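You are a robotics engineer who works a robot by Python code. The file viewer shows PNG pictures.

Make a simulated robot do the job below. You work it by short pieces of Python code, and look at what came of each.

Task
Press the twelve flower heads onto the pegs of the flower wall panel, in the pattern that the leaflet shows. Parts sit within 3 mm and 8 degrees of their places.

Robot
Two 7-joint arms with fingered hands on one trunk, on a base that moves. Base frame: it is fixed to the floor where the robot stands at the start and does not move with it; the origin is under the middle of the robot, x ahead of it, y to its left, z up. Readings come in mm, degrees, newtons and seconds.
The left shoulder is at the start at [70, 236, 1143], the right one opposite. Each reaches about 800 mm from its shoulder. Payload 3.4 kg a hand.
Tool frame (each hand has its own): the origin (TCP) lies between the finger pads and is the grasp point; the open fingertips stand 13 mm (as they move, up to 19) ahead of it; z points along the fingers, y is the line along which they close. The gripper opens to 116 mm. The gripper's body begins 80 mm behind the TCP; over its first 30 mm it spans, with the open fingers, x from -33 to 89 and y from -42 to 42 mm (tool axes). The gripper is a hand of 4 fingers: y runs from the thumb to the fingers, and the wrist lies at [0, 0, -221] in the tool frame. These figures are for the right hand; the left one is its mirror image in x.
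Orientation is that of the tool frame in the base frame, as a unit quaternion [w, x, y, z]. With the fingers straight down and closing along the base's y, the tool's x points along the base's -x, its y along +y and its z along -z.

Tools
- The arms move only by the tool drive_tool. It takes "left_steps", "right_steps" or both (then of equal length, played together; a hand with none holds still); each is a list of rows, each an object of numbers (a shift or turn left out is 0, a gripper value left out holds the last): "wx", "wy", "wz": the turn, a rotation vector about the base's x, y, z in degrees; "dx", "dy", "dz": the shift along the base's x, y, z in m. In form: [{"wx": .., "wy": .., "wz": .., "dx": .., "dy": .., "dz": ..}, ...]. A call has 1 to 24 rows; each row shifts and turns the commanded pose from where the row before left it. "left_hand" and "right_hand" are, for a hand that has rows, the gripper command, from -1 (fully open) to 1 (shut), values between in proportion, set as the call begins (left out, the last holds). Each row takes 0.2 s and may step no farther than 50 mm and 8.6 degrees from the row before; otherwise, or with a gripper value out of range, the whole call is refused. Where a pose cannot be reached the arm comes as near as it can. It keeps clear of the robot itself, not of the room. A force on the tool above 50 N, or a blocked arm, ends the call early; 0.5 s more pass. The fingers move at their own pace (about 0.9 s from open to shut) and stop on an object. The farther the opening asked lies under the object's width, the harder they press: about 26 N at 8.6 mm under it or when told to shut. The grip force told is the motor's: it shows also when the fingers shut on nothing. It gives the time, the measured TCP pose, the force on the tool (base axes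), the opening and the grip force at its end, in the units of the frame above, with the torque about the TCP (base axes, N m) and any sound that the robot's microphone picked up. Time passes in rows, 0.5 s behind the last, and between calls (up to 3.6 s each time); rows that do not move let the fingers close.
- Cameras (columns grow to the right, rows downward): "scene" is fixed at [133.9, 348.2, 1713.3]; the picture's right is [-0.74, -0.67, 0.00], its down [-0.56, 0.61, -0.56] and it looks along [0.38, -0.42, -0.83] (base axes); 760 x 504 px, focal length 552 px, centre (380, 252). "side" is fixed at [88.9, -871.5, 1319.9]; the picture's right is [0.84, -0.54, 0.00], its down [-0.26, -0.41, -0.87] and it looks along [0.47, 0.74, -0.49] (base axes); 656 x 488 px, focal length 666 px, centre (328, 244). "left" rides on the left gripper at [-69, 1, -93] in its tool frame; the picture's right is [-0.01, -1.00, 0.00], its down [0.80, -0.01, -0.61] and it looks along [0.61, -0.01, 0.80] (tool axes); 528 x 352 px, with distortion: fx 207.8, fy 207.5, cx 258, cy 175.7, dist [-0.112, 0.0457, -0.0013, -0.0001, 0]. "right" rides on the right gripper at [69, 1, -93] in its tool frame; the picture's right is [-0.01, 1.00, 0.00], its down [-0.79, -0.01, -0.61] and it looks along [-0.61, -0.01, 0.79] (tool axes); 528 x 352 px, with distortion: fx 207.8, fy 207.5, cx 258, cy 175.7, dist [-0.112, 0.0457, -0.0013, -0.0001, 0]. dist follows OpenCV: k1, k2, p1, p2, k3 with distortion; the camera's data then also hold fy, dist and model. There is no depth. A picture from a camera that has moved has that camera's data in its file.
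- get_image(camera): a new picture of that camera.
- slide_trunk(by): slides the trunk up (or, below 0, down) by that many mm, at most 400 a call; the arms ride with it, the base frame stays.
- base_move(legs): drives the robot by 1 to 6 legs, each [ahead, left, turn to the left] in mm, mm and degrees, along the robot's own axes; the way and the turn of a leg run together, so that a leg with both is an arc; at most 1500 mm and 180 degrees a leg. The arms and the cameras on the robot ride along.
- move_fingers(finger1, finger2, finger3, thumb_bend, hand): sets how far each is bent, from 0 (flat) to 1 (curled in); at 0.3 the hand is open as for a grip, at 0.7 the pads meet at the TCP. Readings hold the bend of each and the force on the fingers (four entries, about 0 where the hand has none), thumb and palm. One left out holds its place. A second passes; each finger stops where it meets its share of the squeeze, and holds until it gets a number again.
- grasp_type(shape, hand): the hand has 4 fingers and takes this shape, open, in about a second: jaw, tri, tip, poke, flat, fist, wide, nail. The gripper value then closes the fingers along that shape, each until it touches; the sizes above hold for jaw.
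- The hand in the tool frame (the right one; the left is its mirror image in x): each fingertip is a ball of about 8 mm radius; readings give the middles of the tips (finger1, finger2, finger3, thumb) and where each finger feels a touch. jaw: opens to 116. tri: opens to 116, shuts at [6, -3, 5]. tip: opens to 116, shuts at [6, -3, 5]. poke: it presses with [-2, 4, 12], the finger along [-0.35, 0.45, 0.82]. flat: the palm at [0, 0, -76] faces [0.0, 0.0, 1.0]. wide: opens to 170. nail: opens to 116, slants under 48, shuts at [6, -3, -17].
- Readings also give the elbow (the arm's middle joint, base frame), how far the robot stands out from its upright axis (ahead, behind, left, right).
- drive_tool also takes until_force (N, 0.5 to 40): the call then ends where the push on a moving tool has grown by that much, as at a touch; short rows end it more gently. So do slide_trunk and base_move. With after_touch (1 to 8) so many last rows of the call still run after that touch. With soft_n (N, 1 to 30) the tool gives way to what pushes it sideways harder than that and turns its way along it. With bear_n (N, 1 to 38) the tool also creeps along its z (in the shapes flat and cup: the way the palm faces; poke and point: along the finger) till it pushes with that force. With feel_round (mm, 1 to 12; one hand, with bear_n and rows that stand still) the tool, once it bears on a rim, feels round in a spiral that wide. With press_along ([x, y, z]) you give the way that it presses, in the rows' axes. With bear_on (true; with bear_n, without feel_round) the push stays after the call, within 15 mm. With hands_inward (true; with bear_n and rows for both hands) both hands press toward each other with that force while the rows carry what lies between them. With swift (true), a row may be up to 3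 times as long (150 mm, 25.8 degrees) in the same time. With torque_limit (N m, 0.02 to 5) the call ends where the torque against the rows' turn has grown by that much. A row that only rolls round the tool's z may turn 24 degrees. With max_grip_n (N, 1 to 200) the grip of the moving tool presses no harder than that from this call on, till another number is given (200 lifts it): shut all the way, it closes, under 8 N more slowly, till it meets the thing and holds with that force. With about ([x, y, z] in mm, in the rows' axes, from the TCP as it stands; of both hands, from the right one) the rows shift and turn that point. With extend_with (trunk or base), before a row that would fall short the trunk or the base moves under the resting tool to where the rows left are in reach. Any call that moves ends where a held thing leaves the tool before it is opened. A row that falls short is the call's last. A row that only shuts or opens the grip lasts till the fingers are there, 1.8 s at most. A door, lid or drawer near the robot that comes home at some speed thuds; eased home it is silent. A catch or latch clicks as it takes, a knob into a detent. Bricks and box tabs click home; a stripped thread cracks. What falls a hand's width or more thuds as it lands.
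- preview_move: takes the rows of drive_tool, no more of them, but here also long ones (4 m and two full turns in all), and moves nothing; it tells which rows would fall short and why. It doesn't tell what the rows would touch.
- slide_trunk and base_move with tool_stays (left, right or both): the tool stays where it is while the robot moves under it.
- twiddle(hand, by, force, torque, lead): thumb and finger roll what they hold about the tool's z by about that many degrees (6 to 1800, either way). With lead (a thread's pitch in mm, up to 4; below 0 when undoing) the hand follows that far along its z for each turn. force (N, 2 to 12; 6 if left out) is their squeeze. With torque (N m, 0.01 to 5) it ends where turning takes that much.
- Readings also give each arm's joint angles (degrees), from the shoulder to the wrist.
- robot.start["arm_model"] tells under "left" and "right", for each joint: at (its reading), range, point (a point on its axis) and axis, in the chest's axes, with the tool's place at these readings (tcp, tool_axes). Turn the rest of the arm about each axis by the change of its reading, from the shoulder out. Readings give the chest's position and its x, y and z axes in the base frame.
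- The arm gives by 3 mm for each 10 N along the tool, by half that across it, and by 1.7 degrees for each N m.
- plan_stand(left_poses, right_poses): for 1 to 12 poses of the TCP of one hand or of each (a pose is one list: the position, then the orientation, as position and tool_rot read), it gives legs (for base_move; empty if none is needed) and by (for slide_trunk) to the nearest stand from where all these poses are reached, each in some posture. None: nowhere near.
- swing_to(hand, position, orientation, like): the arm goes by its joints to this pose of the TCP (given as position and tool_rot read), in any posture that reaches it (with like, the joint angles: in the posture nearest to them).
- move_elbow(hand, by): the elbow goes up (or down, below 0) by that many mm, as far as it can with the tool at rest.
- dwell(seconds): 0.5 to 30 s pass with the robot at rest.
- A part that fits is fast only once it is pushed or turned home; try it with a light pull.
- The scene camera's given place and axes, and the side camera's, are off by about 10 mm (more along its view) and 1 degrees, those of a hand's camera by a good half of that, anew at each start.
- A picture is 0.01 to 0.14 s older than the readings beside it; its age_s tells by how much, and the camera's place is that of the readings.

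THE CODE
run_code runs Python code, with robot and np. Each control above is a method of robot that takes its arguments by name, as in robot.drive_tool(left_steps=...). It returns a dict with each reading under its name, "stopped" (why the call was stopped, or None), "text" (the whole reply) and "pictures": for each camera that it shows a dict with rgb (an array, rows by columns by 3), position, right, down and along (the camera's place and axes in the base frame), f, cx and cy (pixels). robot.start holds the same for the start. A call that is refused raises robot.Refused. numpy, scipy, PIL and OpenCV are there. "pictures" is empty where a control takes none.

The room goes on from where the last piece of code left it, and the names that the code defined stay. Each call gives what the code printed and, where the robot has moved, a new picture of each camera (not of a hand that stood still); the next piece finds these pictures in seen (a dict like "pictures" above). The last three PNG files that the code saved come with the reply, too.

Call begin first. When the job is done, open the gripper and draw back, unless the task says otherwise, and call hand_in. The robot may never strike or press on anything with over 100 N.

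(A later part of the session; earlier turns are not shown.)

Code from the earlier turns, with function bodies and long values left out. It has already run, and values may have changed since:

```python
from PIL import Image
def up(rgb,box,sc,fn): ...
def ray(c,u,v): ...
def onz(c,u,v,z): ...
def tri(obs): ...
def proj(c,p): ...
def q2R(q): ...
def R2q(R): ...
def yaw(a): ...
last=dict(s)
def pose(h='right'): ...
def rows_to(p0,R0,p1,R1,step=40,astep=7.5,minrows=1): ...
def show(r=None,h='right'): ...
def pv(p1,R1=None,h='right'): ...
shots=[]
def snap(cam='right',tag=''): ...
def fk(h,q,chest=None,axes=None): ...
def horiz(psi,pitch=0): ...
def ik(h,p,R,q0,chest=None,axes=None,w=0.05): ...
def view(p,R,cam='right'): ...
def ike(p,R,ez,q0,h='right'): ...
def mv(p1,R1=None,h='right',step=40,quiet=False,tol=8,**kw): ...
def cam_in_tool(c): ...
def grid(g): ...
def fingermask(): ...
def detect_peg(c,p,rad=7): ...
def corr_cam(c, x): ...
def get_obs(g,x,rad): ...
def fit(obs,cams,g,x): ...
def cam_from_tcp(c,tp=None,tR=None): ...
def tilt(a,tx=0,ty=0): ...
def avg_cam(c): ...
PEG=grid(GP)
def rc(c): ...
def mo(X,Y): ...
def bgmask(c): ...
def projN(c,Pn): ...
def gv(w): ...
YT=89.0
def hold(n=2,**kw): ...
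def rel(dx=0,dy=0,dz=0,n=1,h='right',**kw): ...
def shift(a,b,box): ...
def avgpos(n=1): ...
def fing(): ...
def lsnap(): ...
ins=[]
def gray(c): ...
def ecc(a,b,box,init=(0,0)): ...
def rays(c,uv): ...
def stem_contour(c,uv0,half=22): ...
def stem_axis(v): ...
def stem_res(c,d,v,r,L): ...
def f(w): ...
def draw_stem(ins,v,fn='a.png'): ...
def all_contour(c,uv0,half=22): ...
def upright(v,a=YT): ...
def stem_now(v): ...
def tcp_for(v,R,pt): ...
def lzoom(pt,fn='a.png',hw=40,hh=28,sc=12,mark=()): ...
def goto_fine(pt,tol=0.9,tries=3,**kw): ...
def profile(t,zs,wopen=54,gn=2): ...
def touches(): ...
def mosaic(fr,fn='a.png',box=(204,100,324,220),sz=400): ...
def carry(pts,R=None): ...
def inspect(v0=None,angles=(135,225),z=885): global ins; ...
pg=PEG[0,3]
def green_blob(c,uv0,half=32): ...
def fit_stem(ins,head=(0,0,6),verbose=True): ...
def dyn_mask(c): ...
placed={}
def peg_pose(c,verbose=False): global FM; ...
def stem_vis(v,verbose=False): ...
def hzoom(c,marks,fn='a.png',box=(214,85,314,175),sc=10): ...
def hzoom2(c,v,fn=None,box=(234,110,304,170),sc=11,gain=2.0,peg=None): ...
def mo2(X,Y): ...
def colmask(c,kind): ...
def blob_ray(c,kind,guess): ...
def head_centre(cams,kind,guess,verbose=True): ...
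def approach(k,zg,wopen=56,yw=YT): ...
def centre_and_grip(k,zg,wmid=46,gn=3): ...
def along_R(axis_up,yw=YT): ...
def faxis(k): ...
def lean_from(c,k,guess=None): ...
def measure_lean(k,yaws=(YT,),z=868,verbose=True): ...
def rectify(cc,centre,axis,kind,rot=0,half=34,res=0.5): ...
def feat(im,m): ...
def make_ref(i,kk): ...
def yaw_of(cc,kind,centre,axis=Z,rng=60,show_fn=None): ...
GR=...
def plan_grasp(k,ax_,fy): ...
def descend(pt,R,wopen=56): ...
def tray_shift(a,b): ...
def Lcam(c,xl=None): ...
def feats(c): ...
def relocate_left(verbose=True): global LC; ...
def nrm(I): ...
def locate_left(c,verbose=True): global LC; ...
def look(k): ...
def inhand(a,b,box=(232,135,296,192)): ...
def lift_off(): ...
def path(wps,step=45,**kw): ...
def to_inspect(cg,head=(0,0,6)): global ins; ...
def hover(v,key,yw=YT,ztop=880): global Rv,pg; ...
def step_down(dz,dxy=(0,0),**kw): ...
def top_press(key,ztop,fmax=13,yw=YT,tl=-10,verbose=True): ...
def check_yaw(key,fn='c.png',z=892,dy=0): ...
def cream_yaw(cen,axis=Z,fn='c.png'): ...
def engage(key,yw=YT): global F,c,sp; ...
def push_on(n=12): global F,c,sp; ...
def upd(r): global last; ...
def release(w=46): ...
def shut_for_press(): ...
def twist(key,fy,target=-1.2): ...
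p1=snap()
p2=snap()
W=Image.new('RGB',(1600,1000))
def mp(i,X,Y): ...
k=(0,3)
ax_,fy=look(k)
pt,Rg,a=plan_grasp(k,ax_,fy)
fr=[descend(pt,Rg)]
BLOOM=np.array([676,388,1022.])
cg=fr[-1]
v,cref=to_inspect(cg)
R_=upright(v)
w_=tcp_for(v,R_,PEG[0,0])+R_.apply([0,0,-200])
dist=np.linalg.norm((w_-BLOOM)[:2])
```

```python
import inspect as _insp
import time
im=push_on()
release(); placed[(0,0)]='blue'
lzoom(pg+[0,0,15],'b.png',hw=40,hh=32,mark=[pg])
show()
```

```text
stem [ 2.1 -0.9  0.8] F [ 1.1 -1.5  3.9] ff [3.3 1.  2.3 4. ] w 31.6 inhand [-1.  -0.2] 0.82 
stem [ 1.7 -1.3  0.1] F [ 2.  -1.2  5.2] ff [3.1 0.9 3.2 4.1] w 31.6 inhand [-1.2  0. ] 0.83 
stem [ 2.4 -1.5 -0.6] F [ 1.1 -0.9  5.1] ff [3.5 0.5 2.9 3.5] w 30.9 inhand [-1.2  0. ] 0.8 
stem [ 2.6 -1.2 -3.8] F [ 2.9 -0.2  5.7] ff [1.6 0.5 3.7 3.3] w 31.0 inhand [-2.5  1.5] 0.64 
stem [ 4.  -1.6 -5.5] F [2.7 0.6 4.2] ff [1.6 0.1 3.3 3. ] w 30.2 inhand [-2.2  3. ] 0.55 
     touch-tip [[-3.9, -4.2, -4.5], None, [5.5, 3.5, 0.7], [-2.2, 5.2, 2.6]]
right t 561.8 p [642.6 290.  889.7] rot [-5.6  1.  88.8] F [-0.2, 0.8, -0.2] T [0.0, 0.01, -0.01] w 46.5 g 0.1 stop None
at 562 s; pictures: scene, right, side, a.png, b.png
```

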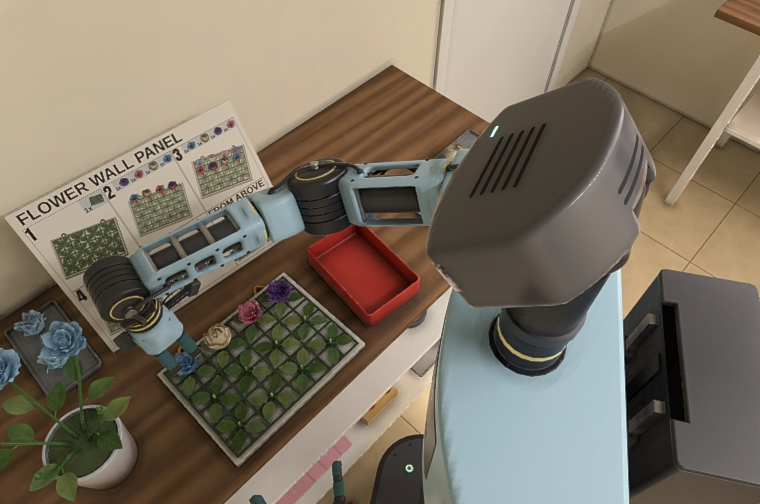

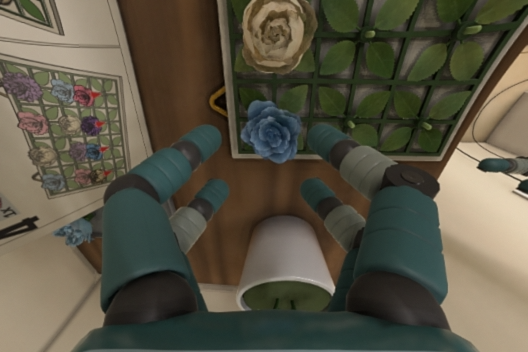

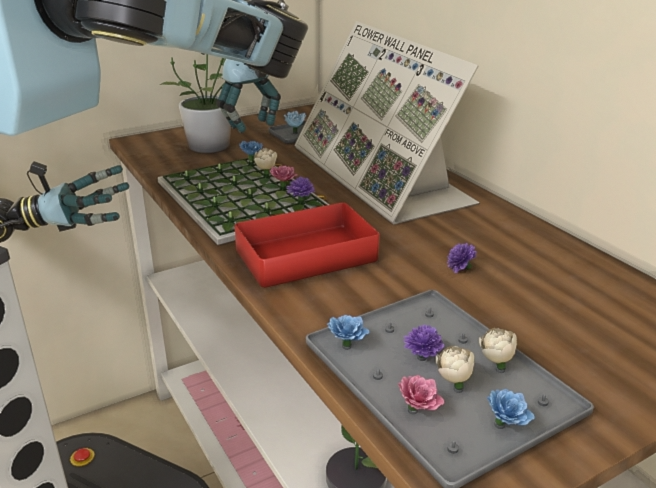

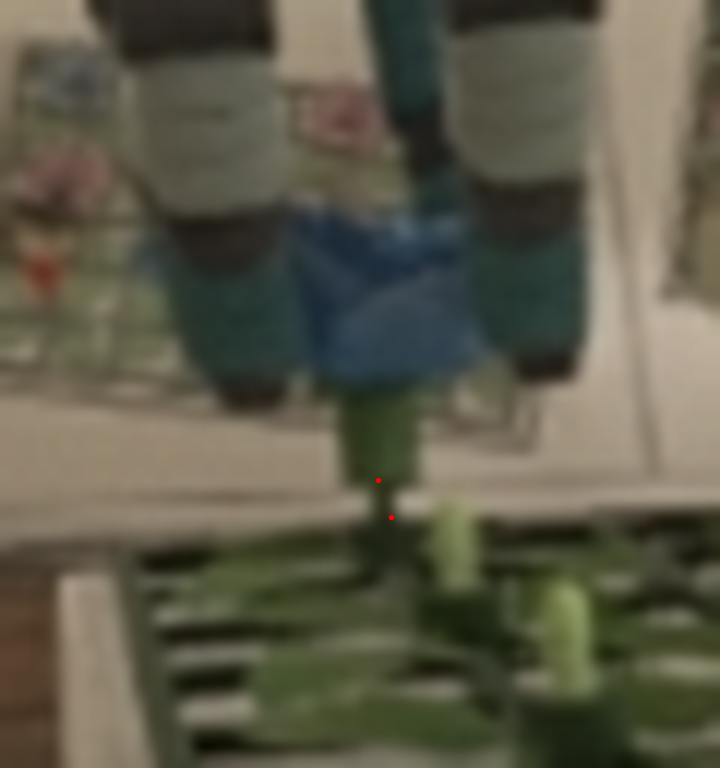

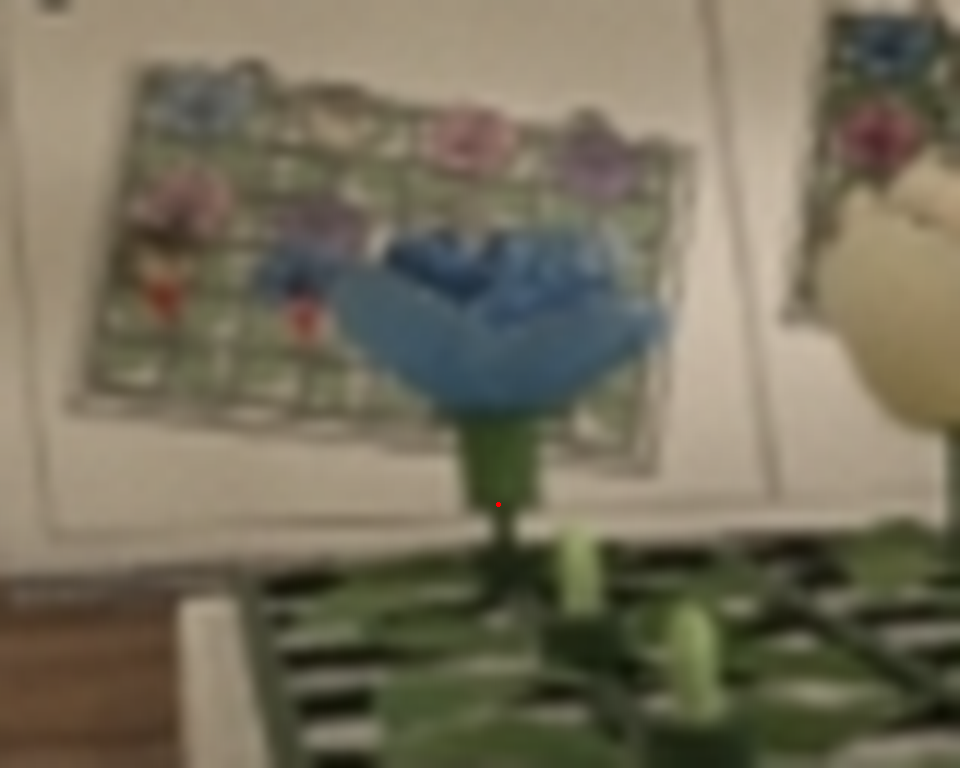

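```python
shut_for_press(); im=top_press((0,0),844.5); im.save('b.png')
lzoom(PEG[0,0]+[0,-30,15],'a.png',hw=60,hh=32,sc=8,mark=[PEG[0,0]]); show()
```

```text
>>> heard: snap at 573.2
press (pad bottom z, N) [(844.9, -0.2), (845.0, -0.4), (843.4, 2.4), (843.1, 3.4), (842.5, 7.2), (840.7, 6.9), (839.3, 6.6), (838.5, 7.1), (838.0, 9.2), (837.2, 12.9), (836.9, 16.2)] side [ 0.8 -0.9] off [-2.9 -1.8]
right t 576.7 p [639.2 304.9 888.2] rot [ 7.6 -8.  88.7] F [0.4, -1.6, 0.4] T [-0.02, 0.01, 0.05] w 0.1 g 14.7 stop None
at 577 s; pictures: scene, right, side, b.png, a.png
```

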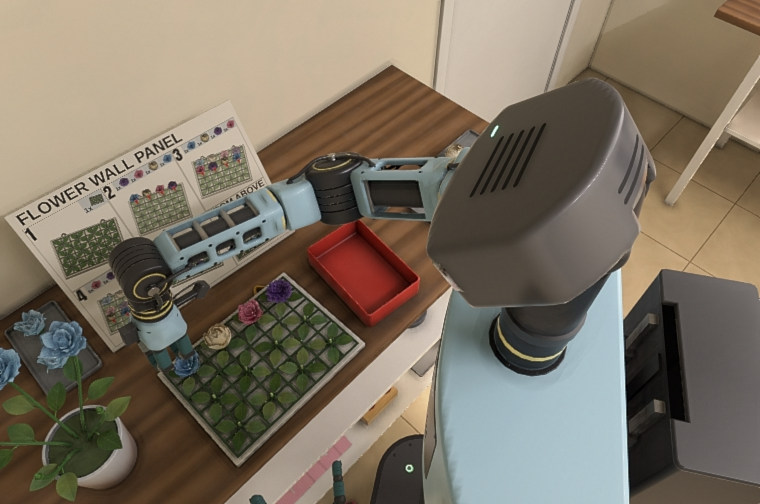

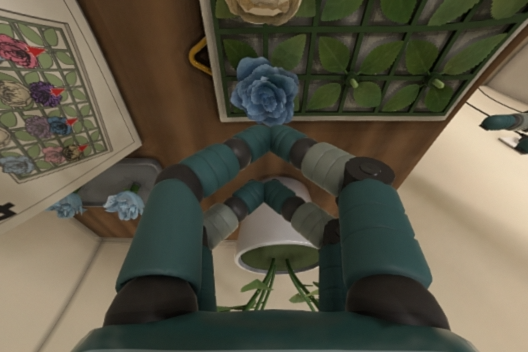

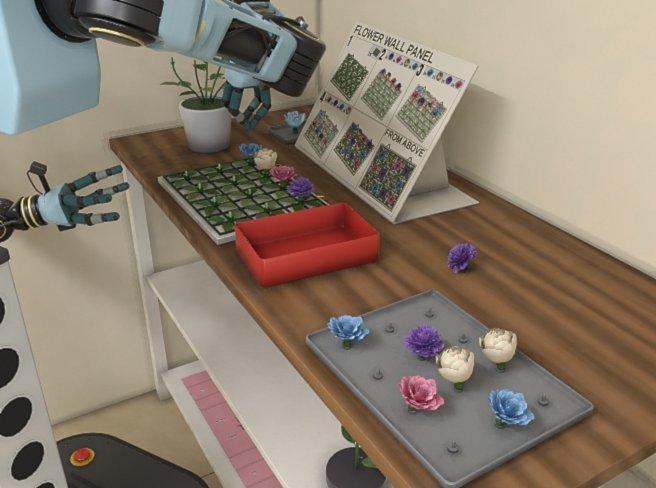

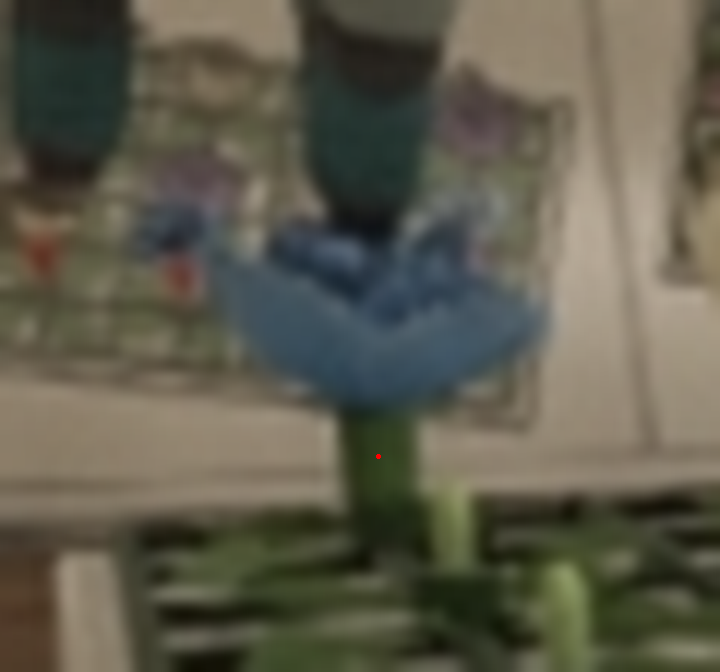

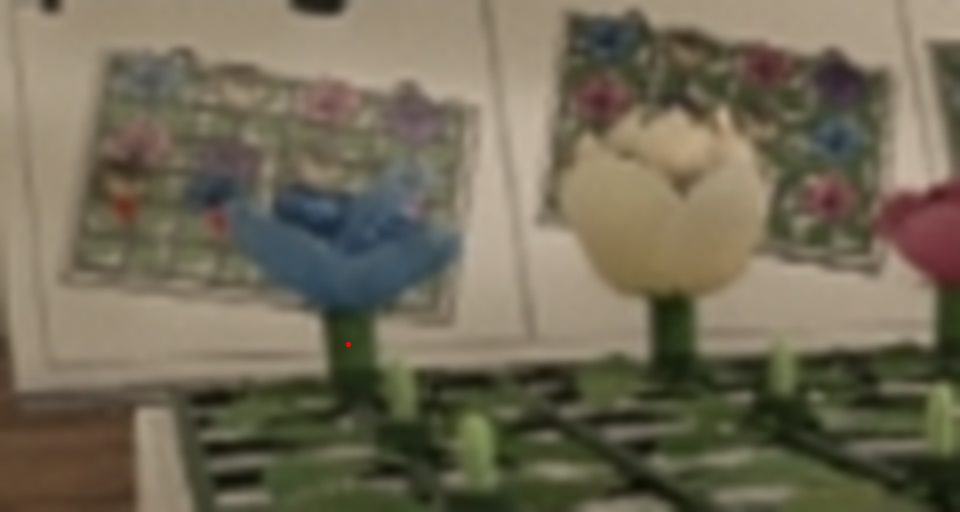

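```python
carry([[610,200,915],[615,-150,910]])
k=(2,0); ax_,fy=look(k)
pt,Rg,a=plan_grasp(k,ax_,fy); print(pt,fy)
show()
```

```text
lean [ 2.7 -2.1] req 22.3
  yaw (1.0, 0.951, array([1., 1.]))
[ 479.9 -308.3  820.5] 2.0
right t 584.3 p [ 490.2 -307.4  869.7] rot [ 0.   0.  88.9] F [0.0, -0.2, 0.4] T [-0.02, 0.02, 0.01] w 58.0 g 0.0 stop None
at 584 s; pictures: scene, right, side, c.png
```

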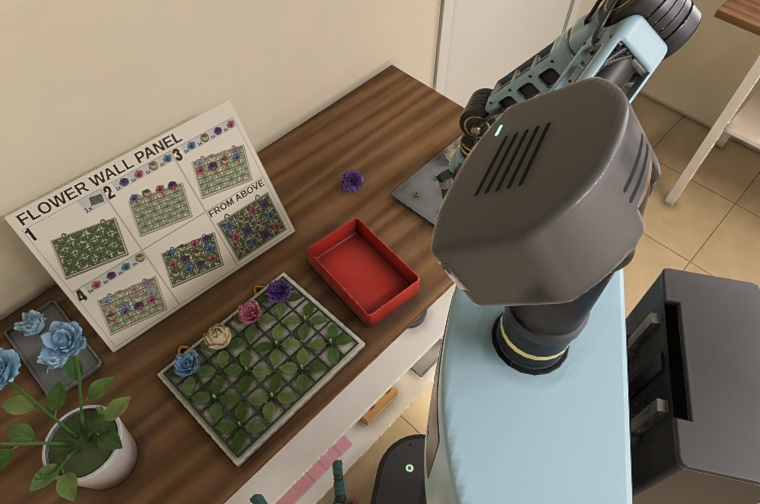

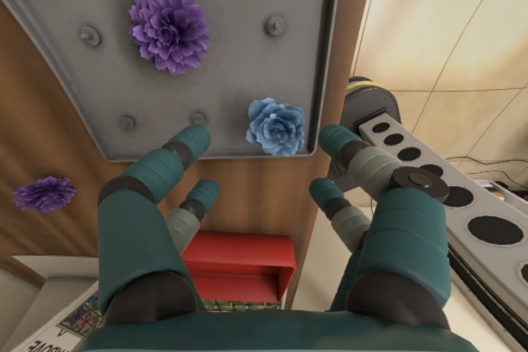

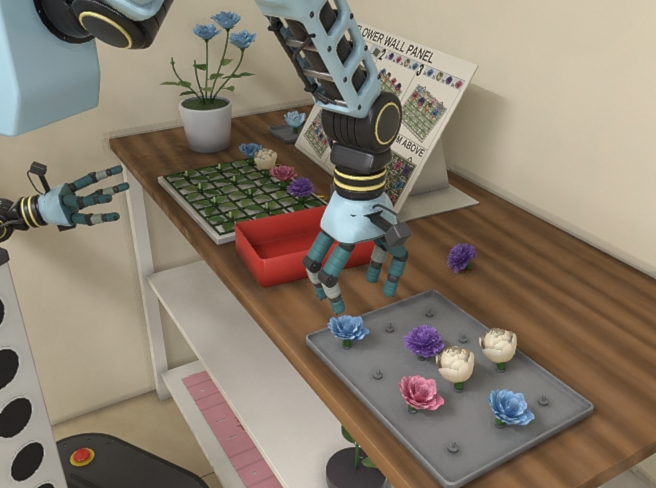

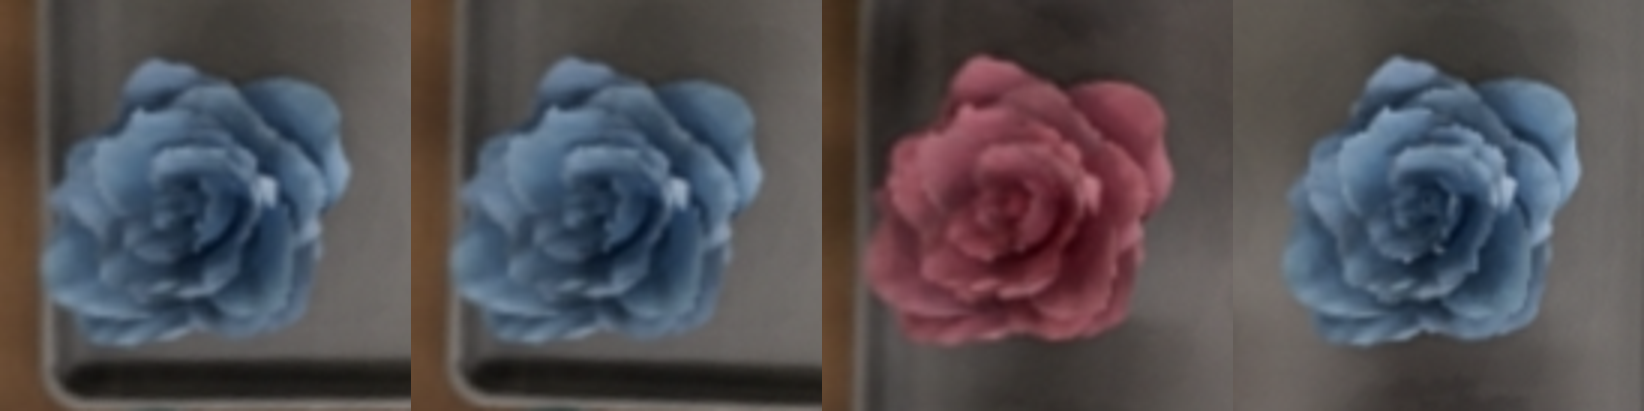

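```python
fr=[descend(pt,Rg)]
hold(1,right_hand=1,max_grip_n=3); fing(); touches(); fr.append(snap()); mosaic(fr,sz=500)
```

```text
grasp err [0.1 0.4 0.5]
w 33.9 g 3.6 ff [0.3, 0.8, 1.0, 0.0, 0.5, 0.0] tips [[18.8, 26.6, 5.0], [-18.8, 28.1, 5.9], [-18.9, -20.1, 4.8], [18.3, -26.9, 4.4]] F [0.3, 0.6, 0.3] T [0.04, -0.04, -0.01]
     touch-tip [[-4.2, -5.9, 0.7], [2.6, -6.2, -2.9], [5.7, 4.3, 0.8], [-1.2, 6.8, 2.0]]
at 588 s; pictures: scene, right, side, a.png
```

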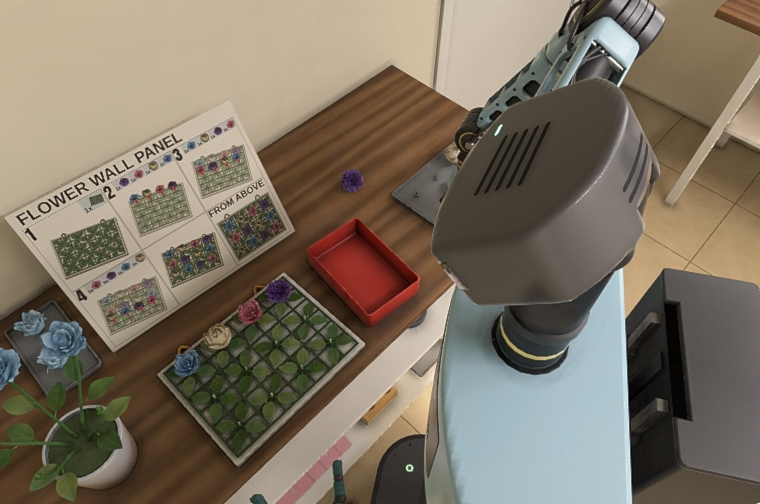

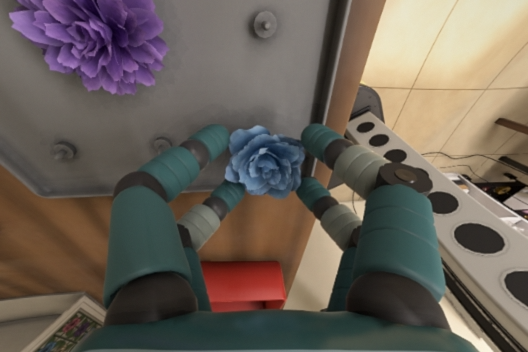

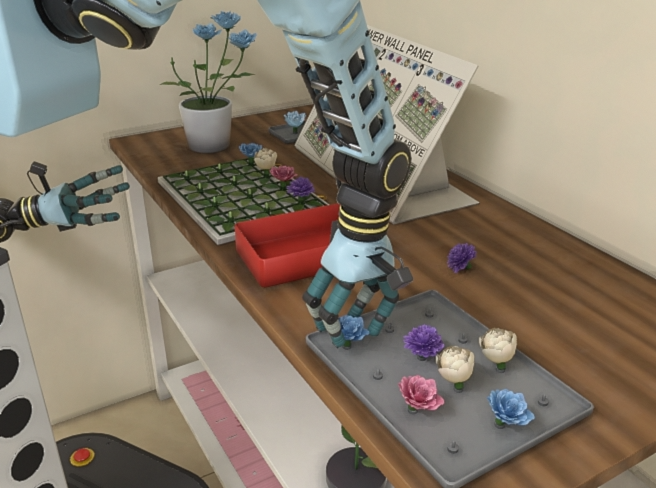

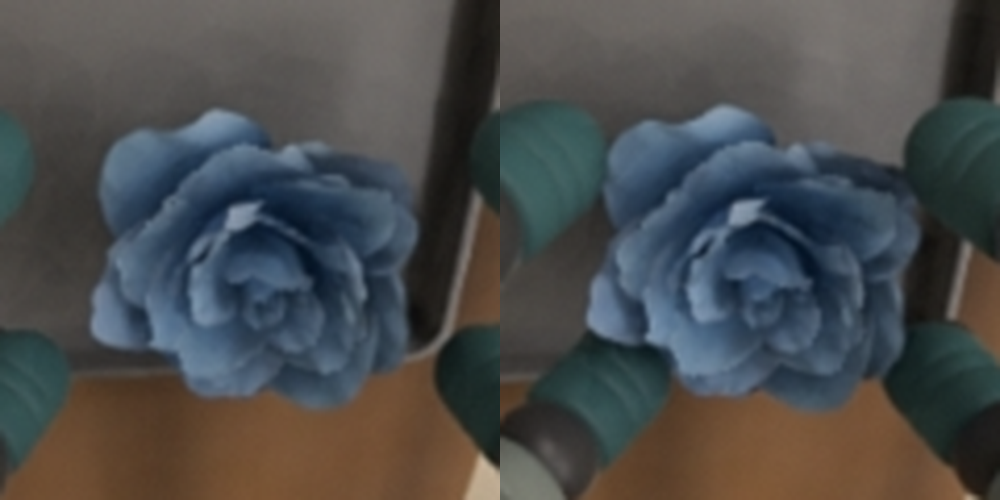

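```python
hold(2); fing(); touches(); cg=snap()
lift_off(); fing(); v,cref=to_inspect(cg)
```

```text
w 32.7 g 2.8 ff [2.0, 2.6, 1.5, 0.0, 3.2, 0.1] tips [[19.4, 26.0, 5.3], [-19.2, 26.3, 4.8], [-18.9, -20.1, 4.8], [18.9, -25.6, 5.0]] F [0.7, -0.5, 0.4] T [-0.03, -0.01, 0.01]
     touch-tip [[-6.0, -5.2, 0.5], [3.2, -4.2, -2.0], [4.9, 4.5, 1.1], [-0.4, 6.0, 1.1]]
w 32.6 g 2.2 ff [2.0, 2.7, 1.5, 0.0, 3.1, 0.0] tips [[19.7, 25.9, 3.9], [-19.2, 26.3, 4.8], [-18.9, -20.1, 4.8], [18.9, -25.6, 5.0]] F [0.2, 0.3, 0.6] T [-0.01, 0.01, -0.02]
  in hand (array([ 0.2, -1. ]), 0.8) [1.8, 2.7, 2.1, 0.0, 2.4, 0.1]
51.4, -58.4, 133.4, -113.4, 103.3, 76.8]
right_elbow: [535.3, -197.4, 1079.6]
right joints allow a turn about the tool's z of: [100.0, -250.0]
trunk travel left (down, up): [-708.0, 232.0]
robot x, y, heading: [125.7, 73.4, 30.2]
stands out: [391.0, 263.0, 486.0, 506.0]
chest position: [133.4, 70.9, 1201.4]
chest axes: [[0.8646, 0.5025, -0.0014], [-0.5025, 0.8646, 0.0], [0.0012, 0.0007, 1.0]]
stopped in row 10 (right hand): the held thing left the tool; the commanded pose is now the measured one
Traceback (most recent call last):
  File "code95", line 2, in <module>
    lift_off(); fing(); v,cref=to_inspect(cg)
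                               ~~~~~~~~~~^^^^
  File "code73", line 30, in to_inspect
    path([(INS,yaw(YT))]); ins.append(lsnap()); c2=shots[-2]; print('  in hand',inhand(cg,c2),last['right_finger forces']); touches()
    ~~~~^^^^^^^^^^^^^^^^^
  File "code73", line 23, in path
    if last['stopped']: print(last['text'][-500:]); raise RuntimeError('stopped')
                                                    ^^^^^^^^^^^^^^^^^^^^^^^^^^^^^
RuntimeError: stopped
at 597 s; pictures: scene, right, side
```

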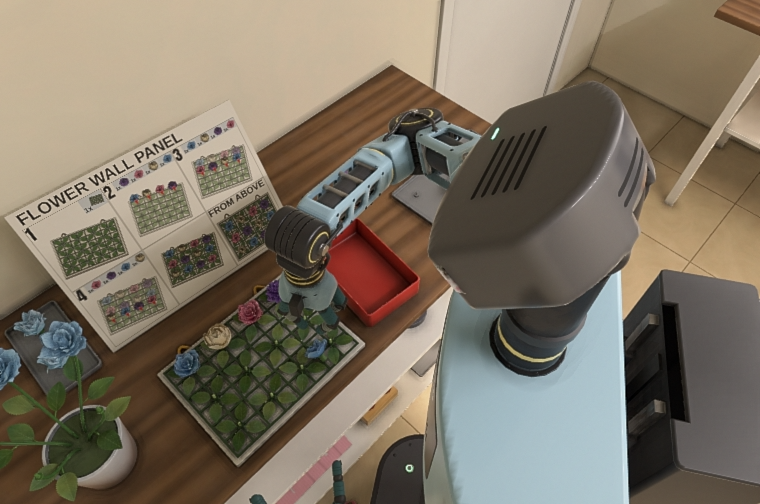

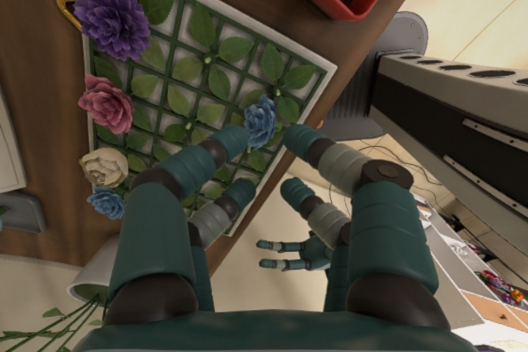

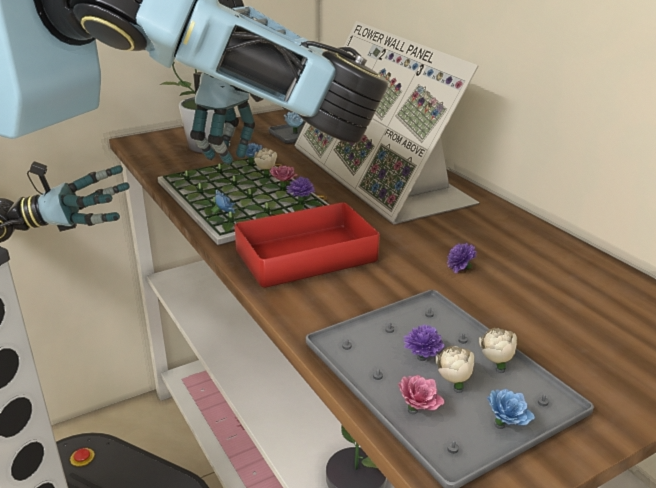

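```python
print(last['text'][:1500])
c=ins[0]; cc=Lcam(c); u,v_=proj(cc,c['rp']); print(u,v_)
def crop(rgb,u,v,hw,hh,sc): 
    return Image.fromarray(rgb).crop((int(u-hw),int(v-hh),int(u+hw),int(v+hh))).resize((2*hw*sc,2*hh*sc),Image.BICUBIC)
W=Image.new('RGB',(1500,640)); W.paste(crop(c['rgb'],u,v_,45,40,8),(0,0))
cl=snap('left'); u2,v2=proj(Lcam(cl),[505,110,810]); W.paste(crop(cl['rgb'],u2,v2,45,40,8),(750,0)); W.save('a.png')
rs=[s for s in shots[-12:] if s['cam']=='right']; mosaic(rs[-3:],'b.png',sz=450)
```

```text
clock: 597.2
left_position: [353.8, 289.3, 800.9]
left_tool_rot: [0.758, 0.136, 0.615, -0.167]
left_force: [-0.8, -0.5, -0.2]
left_ft_torque: [-0.03, 0.0, -0.01]
left_width: 116.2
left_grip_force: 0.0
left_shape: jaw
left_bend: [0.3, 0.3, 0.3, 0.3]
left_finger forces: [0.0, 0.0, 0.0, 0.0, 0.1, 0.0]
left_fingertips: [[-19.9, 65.7, 5.3], [18.8, 66.6, 5.6], [18.8, -66.4, 4.9], [-20.0, -65.8, 4.6]]
left_joint angles: [-5.4, 45.1, -63.1, 86.3, -158.6, -57.6, -91.4]
left_elbow: [-21.8, 459.1, 989.2]
right_position: [501.9, 99.8, 915.6]
right_tool_rot: [0.0, 0.843, -0.538, -0.001]
right_force: [-0.1, 0.9, -0.1]
right_ft_torque: [-0.03, 0.01, 0.01]
right_width: 17.6
right_grip_force: 0.0
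right_shape: jaw
right_bend: [0.63, 0.63, 0.66, 0.64]
right_finger forces: [0.0, 0.1, 0.1, 0.0, 0.0, 0.0]
right_fingertips: [[18.6, 18.3, 4.5], [-19.3, 18.2, 5.4], [-18.7, -13.6, 4.4], [17.7, -18.7, 5.3]]
right_joint angles: [45.1, 51.4, -58.4, 133.4, -113.4, 103.3, 76.8]
right_elbow: [535.3, -197.4, 1079.6]
right joints allow a turn about the tool's z of: [100.0, -250.0]
trunk travel left (down, up): [-708.0, 232.0]
robot x, y, heading: [125.7, 73.4, 30.2]
stands out: [391.0, 263.0, 486.0, 506.0]
chest position: [133.4, 70.9, 1201.4]
chest axes: [[0.8646, 0.5025, -0.0014], [-0.5025, 0.8646, 0.0], [0.0012, 0.0007, 1.0]]
stopped in row 10 (right hand): the held thing left the tool; the commanded pose is now the measured one
345.6882498532949 24.15174772933557
at 599 s; pictures: a.png, b.png
```

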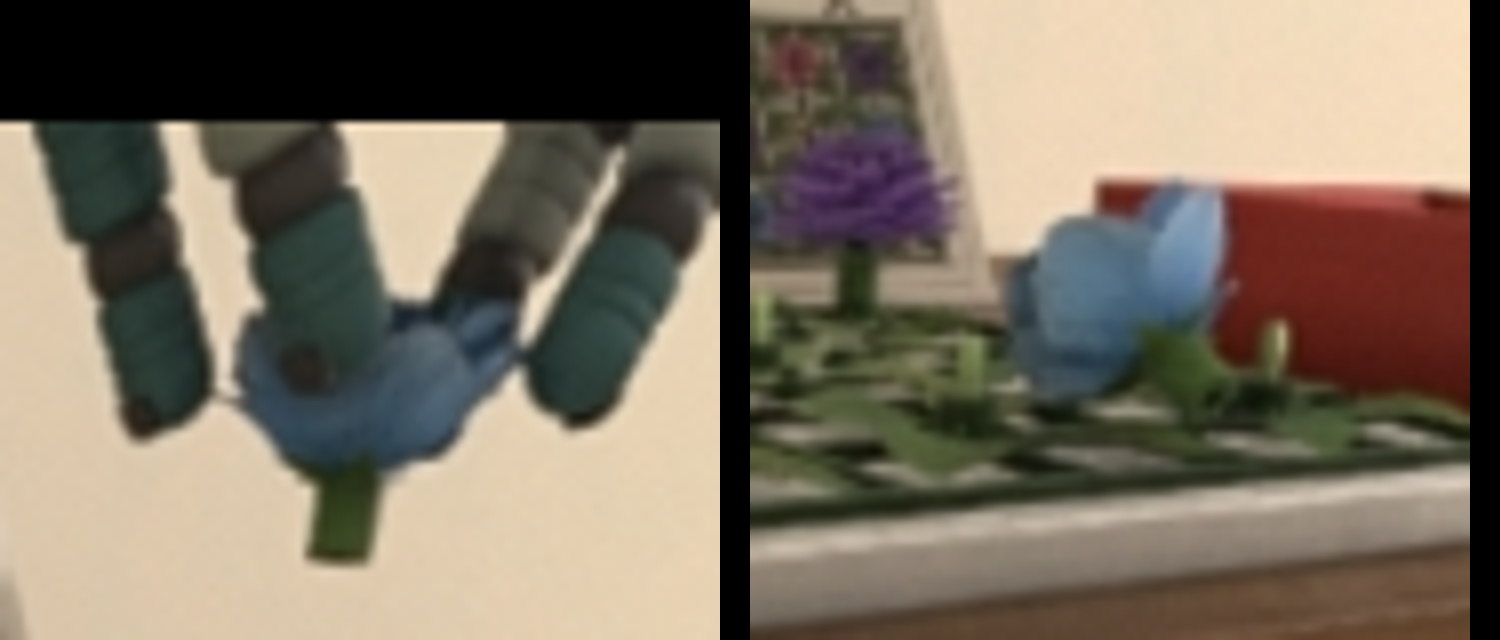

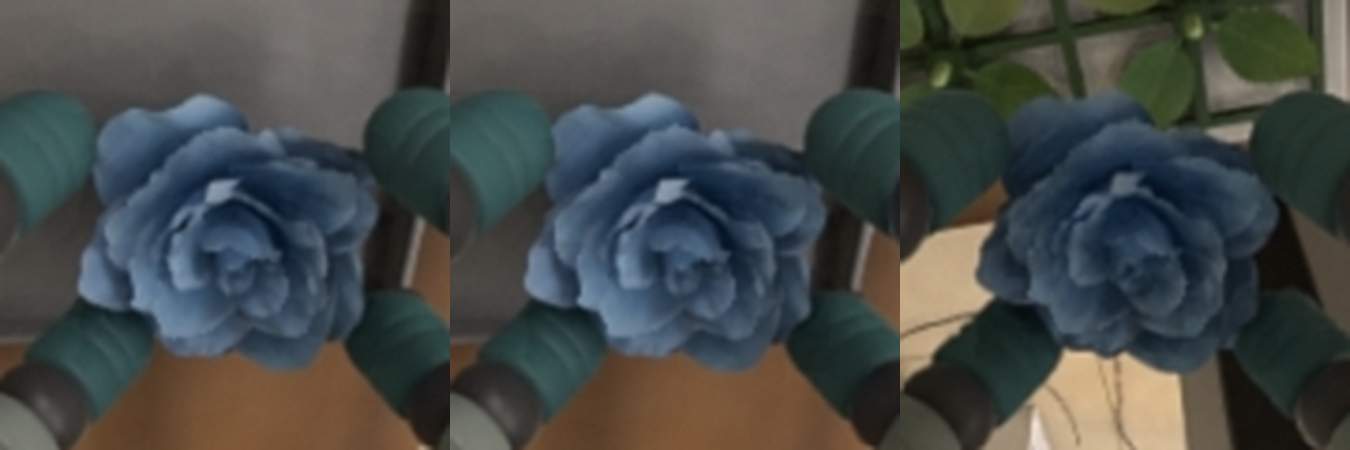

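```python
path([([490,225,900],yaw(YT)),([480,235,862],yaw(152))],right_hand=-0.2)
upd(robot.grasp_type(shape='tri',hand='right')); print(last['right_fingertips'],last['right_bend'])
ims=[]
def lcrop(hw=60,hh=60,sc=4,dz=20):
    cl=snap('left'); u,v_=proj(Lcam(cl),pose()[0]+[0,0,dz]); return crop(cl['rgb'],u,v_,hw,hh,sc)
rims=[]
for w in (56,30,10):
    hold(2,right_hand=gv(w),max_grip_n=3); print(w,last['right_width'],last['right_fingertips'],last['right_bend']); ims.append(lcrop()); rims.append(snap())
W=Image.new('RGB',(1440,480))
for i,im in enumerate(ims): W.paste(im,(480*i,0))
W.save('a.png'); mosaic(rims,'b.png',box=(134,60,394,320),sz=480)
```

```text
[[19.0, 65.2, 4.2], [-19.5, 65.5, 5.8], [-18.9, -66.0, 5.6], [18.5, -65.9, 5.4]] [0.3, 0.3, 0.3, 0.24]
56 55.9 [[19.2, 34.9, 5.1], [-19.4, 35.2, 4.7], [-18.5, -35.3, 5.1], [19.3, -36.7, 4.1]] [0.51, 0.51, 0.51, 0.51]
30 30.2 [[18.7, 22.8, 4.0], [-18.8, 23.2, 4.2], [-18.7, -22.4, 4.2], [18.9, -22.9, 5.1]] [0.6, 0.6, 0.6, 0.6]
10 9.5 [[18.6, 12.9, 3.8], [-19.6, 12.8, 4.6], [-18.9, -12.2, 4.4], [19.5, -13.0, 5.7]] [0.67, 0.67, 0.67, 0.67]
at 608 s; pictures: scene, right, side, a.png, b.png
```

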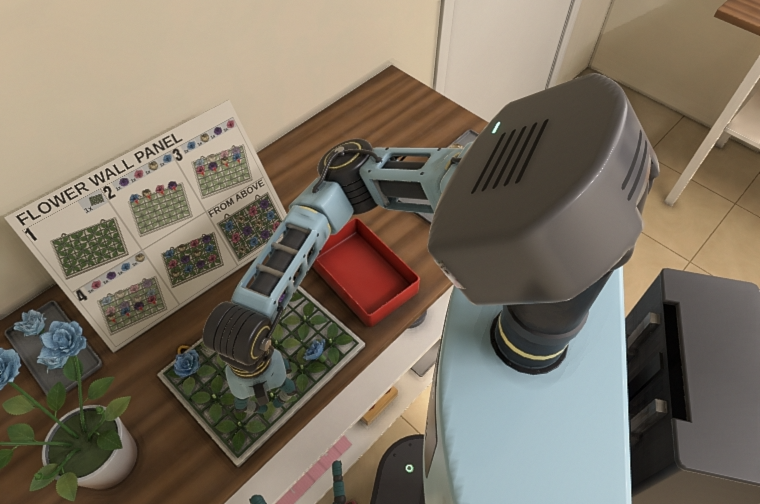

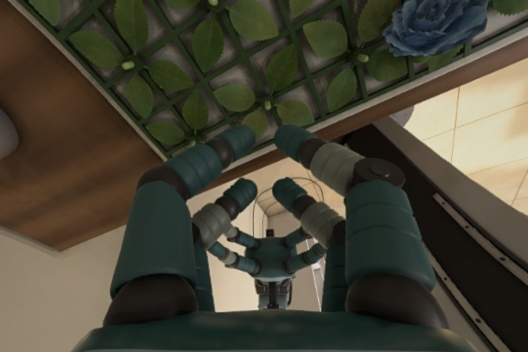

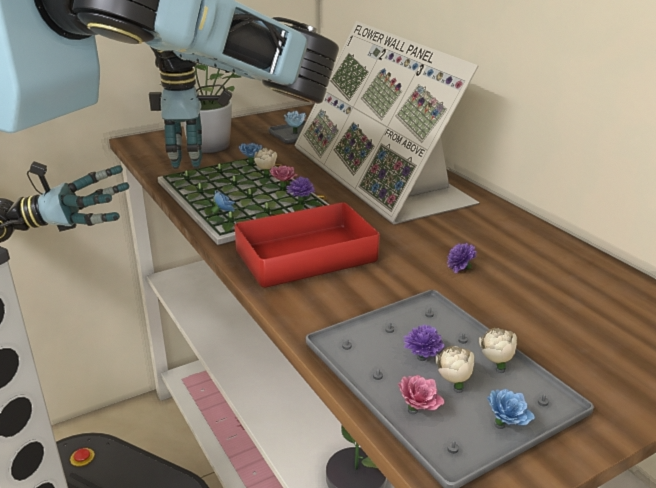

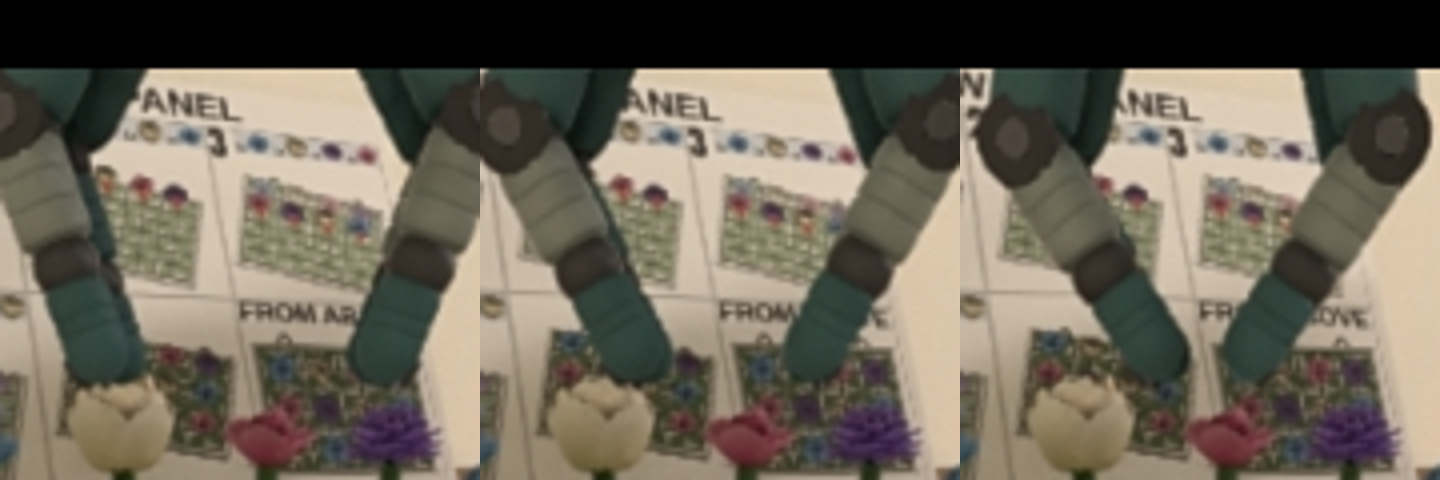

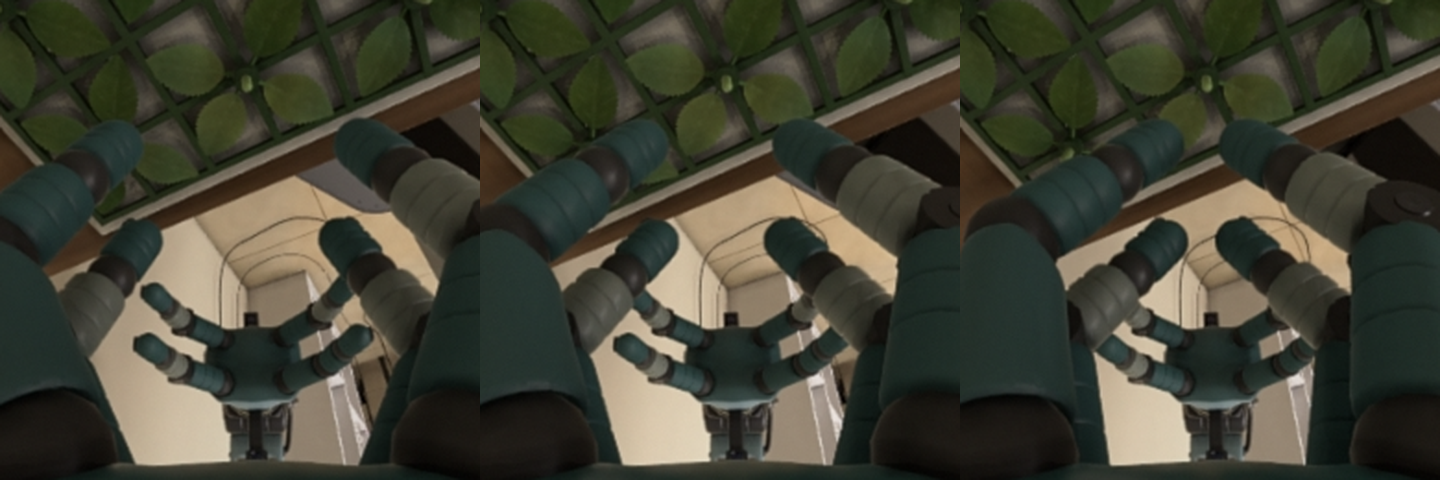

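```python
print(last['right_shape'])
rel(0,0,12)
ims=[];rims=[]
hold(3,right_hand=1,max_grip_n=3); print('tri shut',last['right_width'],last['right_fingertips'],last['right_bend']); ims.append(lcrop()); rims.append(snap())
for sh,ws in (('tip',(30,10)),('nail',(46,30,10))):
    upd(robot.grasp_type(shape=sh,hand='right'))
    for w in ws:
        hold(3,right_hand=gv(w),max_grip_n=3); print(sh,w,last['right_width'],last['right_fingertips'],last['right_bend']); ims.append(lcrop()); rims.append(snap())
W=Image.new('RGB',(1440,960))
for i,im in enumerate(ims): W.paste(im,(480*(i%3),480*(i//3)))
W.save('a.png')
W=Image.new('RGB',(1440,960))
for i,c in enumerate(rims): W.paste(Image.fromarray(c['rgb']).crop((134,60,394,320)).resize((480,480),Image.BICUBIC),(480*(i%3),480*(i//3)))
W.save('b.png')
```

```text
tri
tri shut 0.0 [[19.3, 7.4, 5.2], [-18.7, 6.6, 5.4], [-19.4, -5.8, 5.1], [18.6, -5.8, 5.0]] [0.7, 0.71, 0.71, 0.7]
tip 30 30.6 [[19.0, 23.2, 4.0], [-19.3, 23.2, 3.7], [-19.3, -23.2, 4.3], [19.5, -23.3, 3.3]] [0.6, 0.6, 0.6, 0.59]
tip 10 9.0 [[18.2, 12.8, 5.2], [-18.9, 12.8, 5.3], [-18.6, -13.1, 5.1], [18.2, -13.0, 5.4]] [0.67, 0.66, 0.67, 0.67]
nail 46 45.8 [[19.0, 28.0, -14.6], [-18.7, 28.1, -13.5], [-19.3, -28.0, -14.7], [19.4, -28.1, -14.4]] [0.58, 0.59, 0.59, 0.48]
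nail 30 29.2 [[19.1, 22.9, -17.3], [-19.2, 23.7, -17.0], [-18.6, -22.5, -18.5], [19.5, -23.1, -17.5]] [0.63, 0.64, 0.63, 0.48]
nail 10 10.3 [[18.9, 13.0, -18.1], [-19.2, 13.6, -18.5], [-18.4, -12.9, -18.6], [18.5, -13.1, -16.9]] [0.72, 0.72, 0.72, 0.48]
at 621 s; pictures: scene, right, side, a.png, b.png
```

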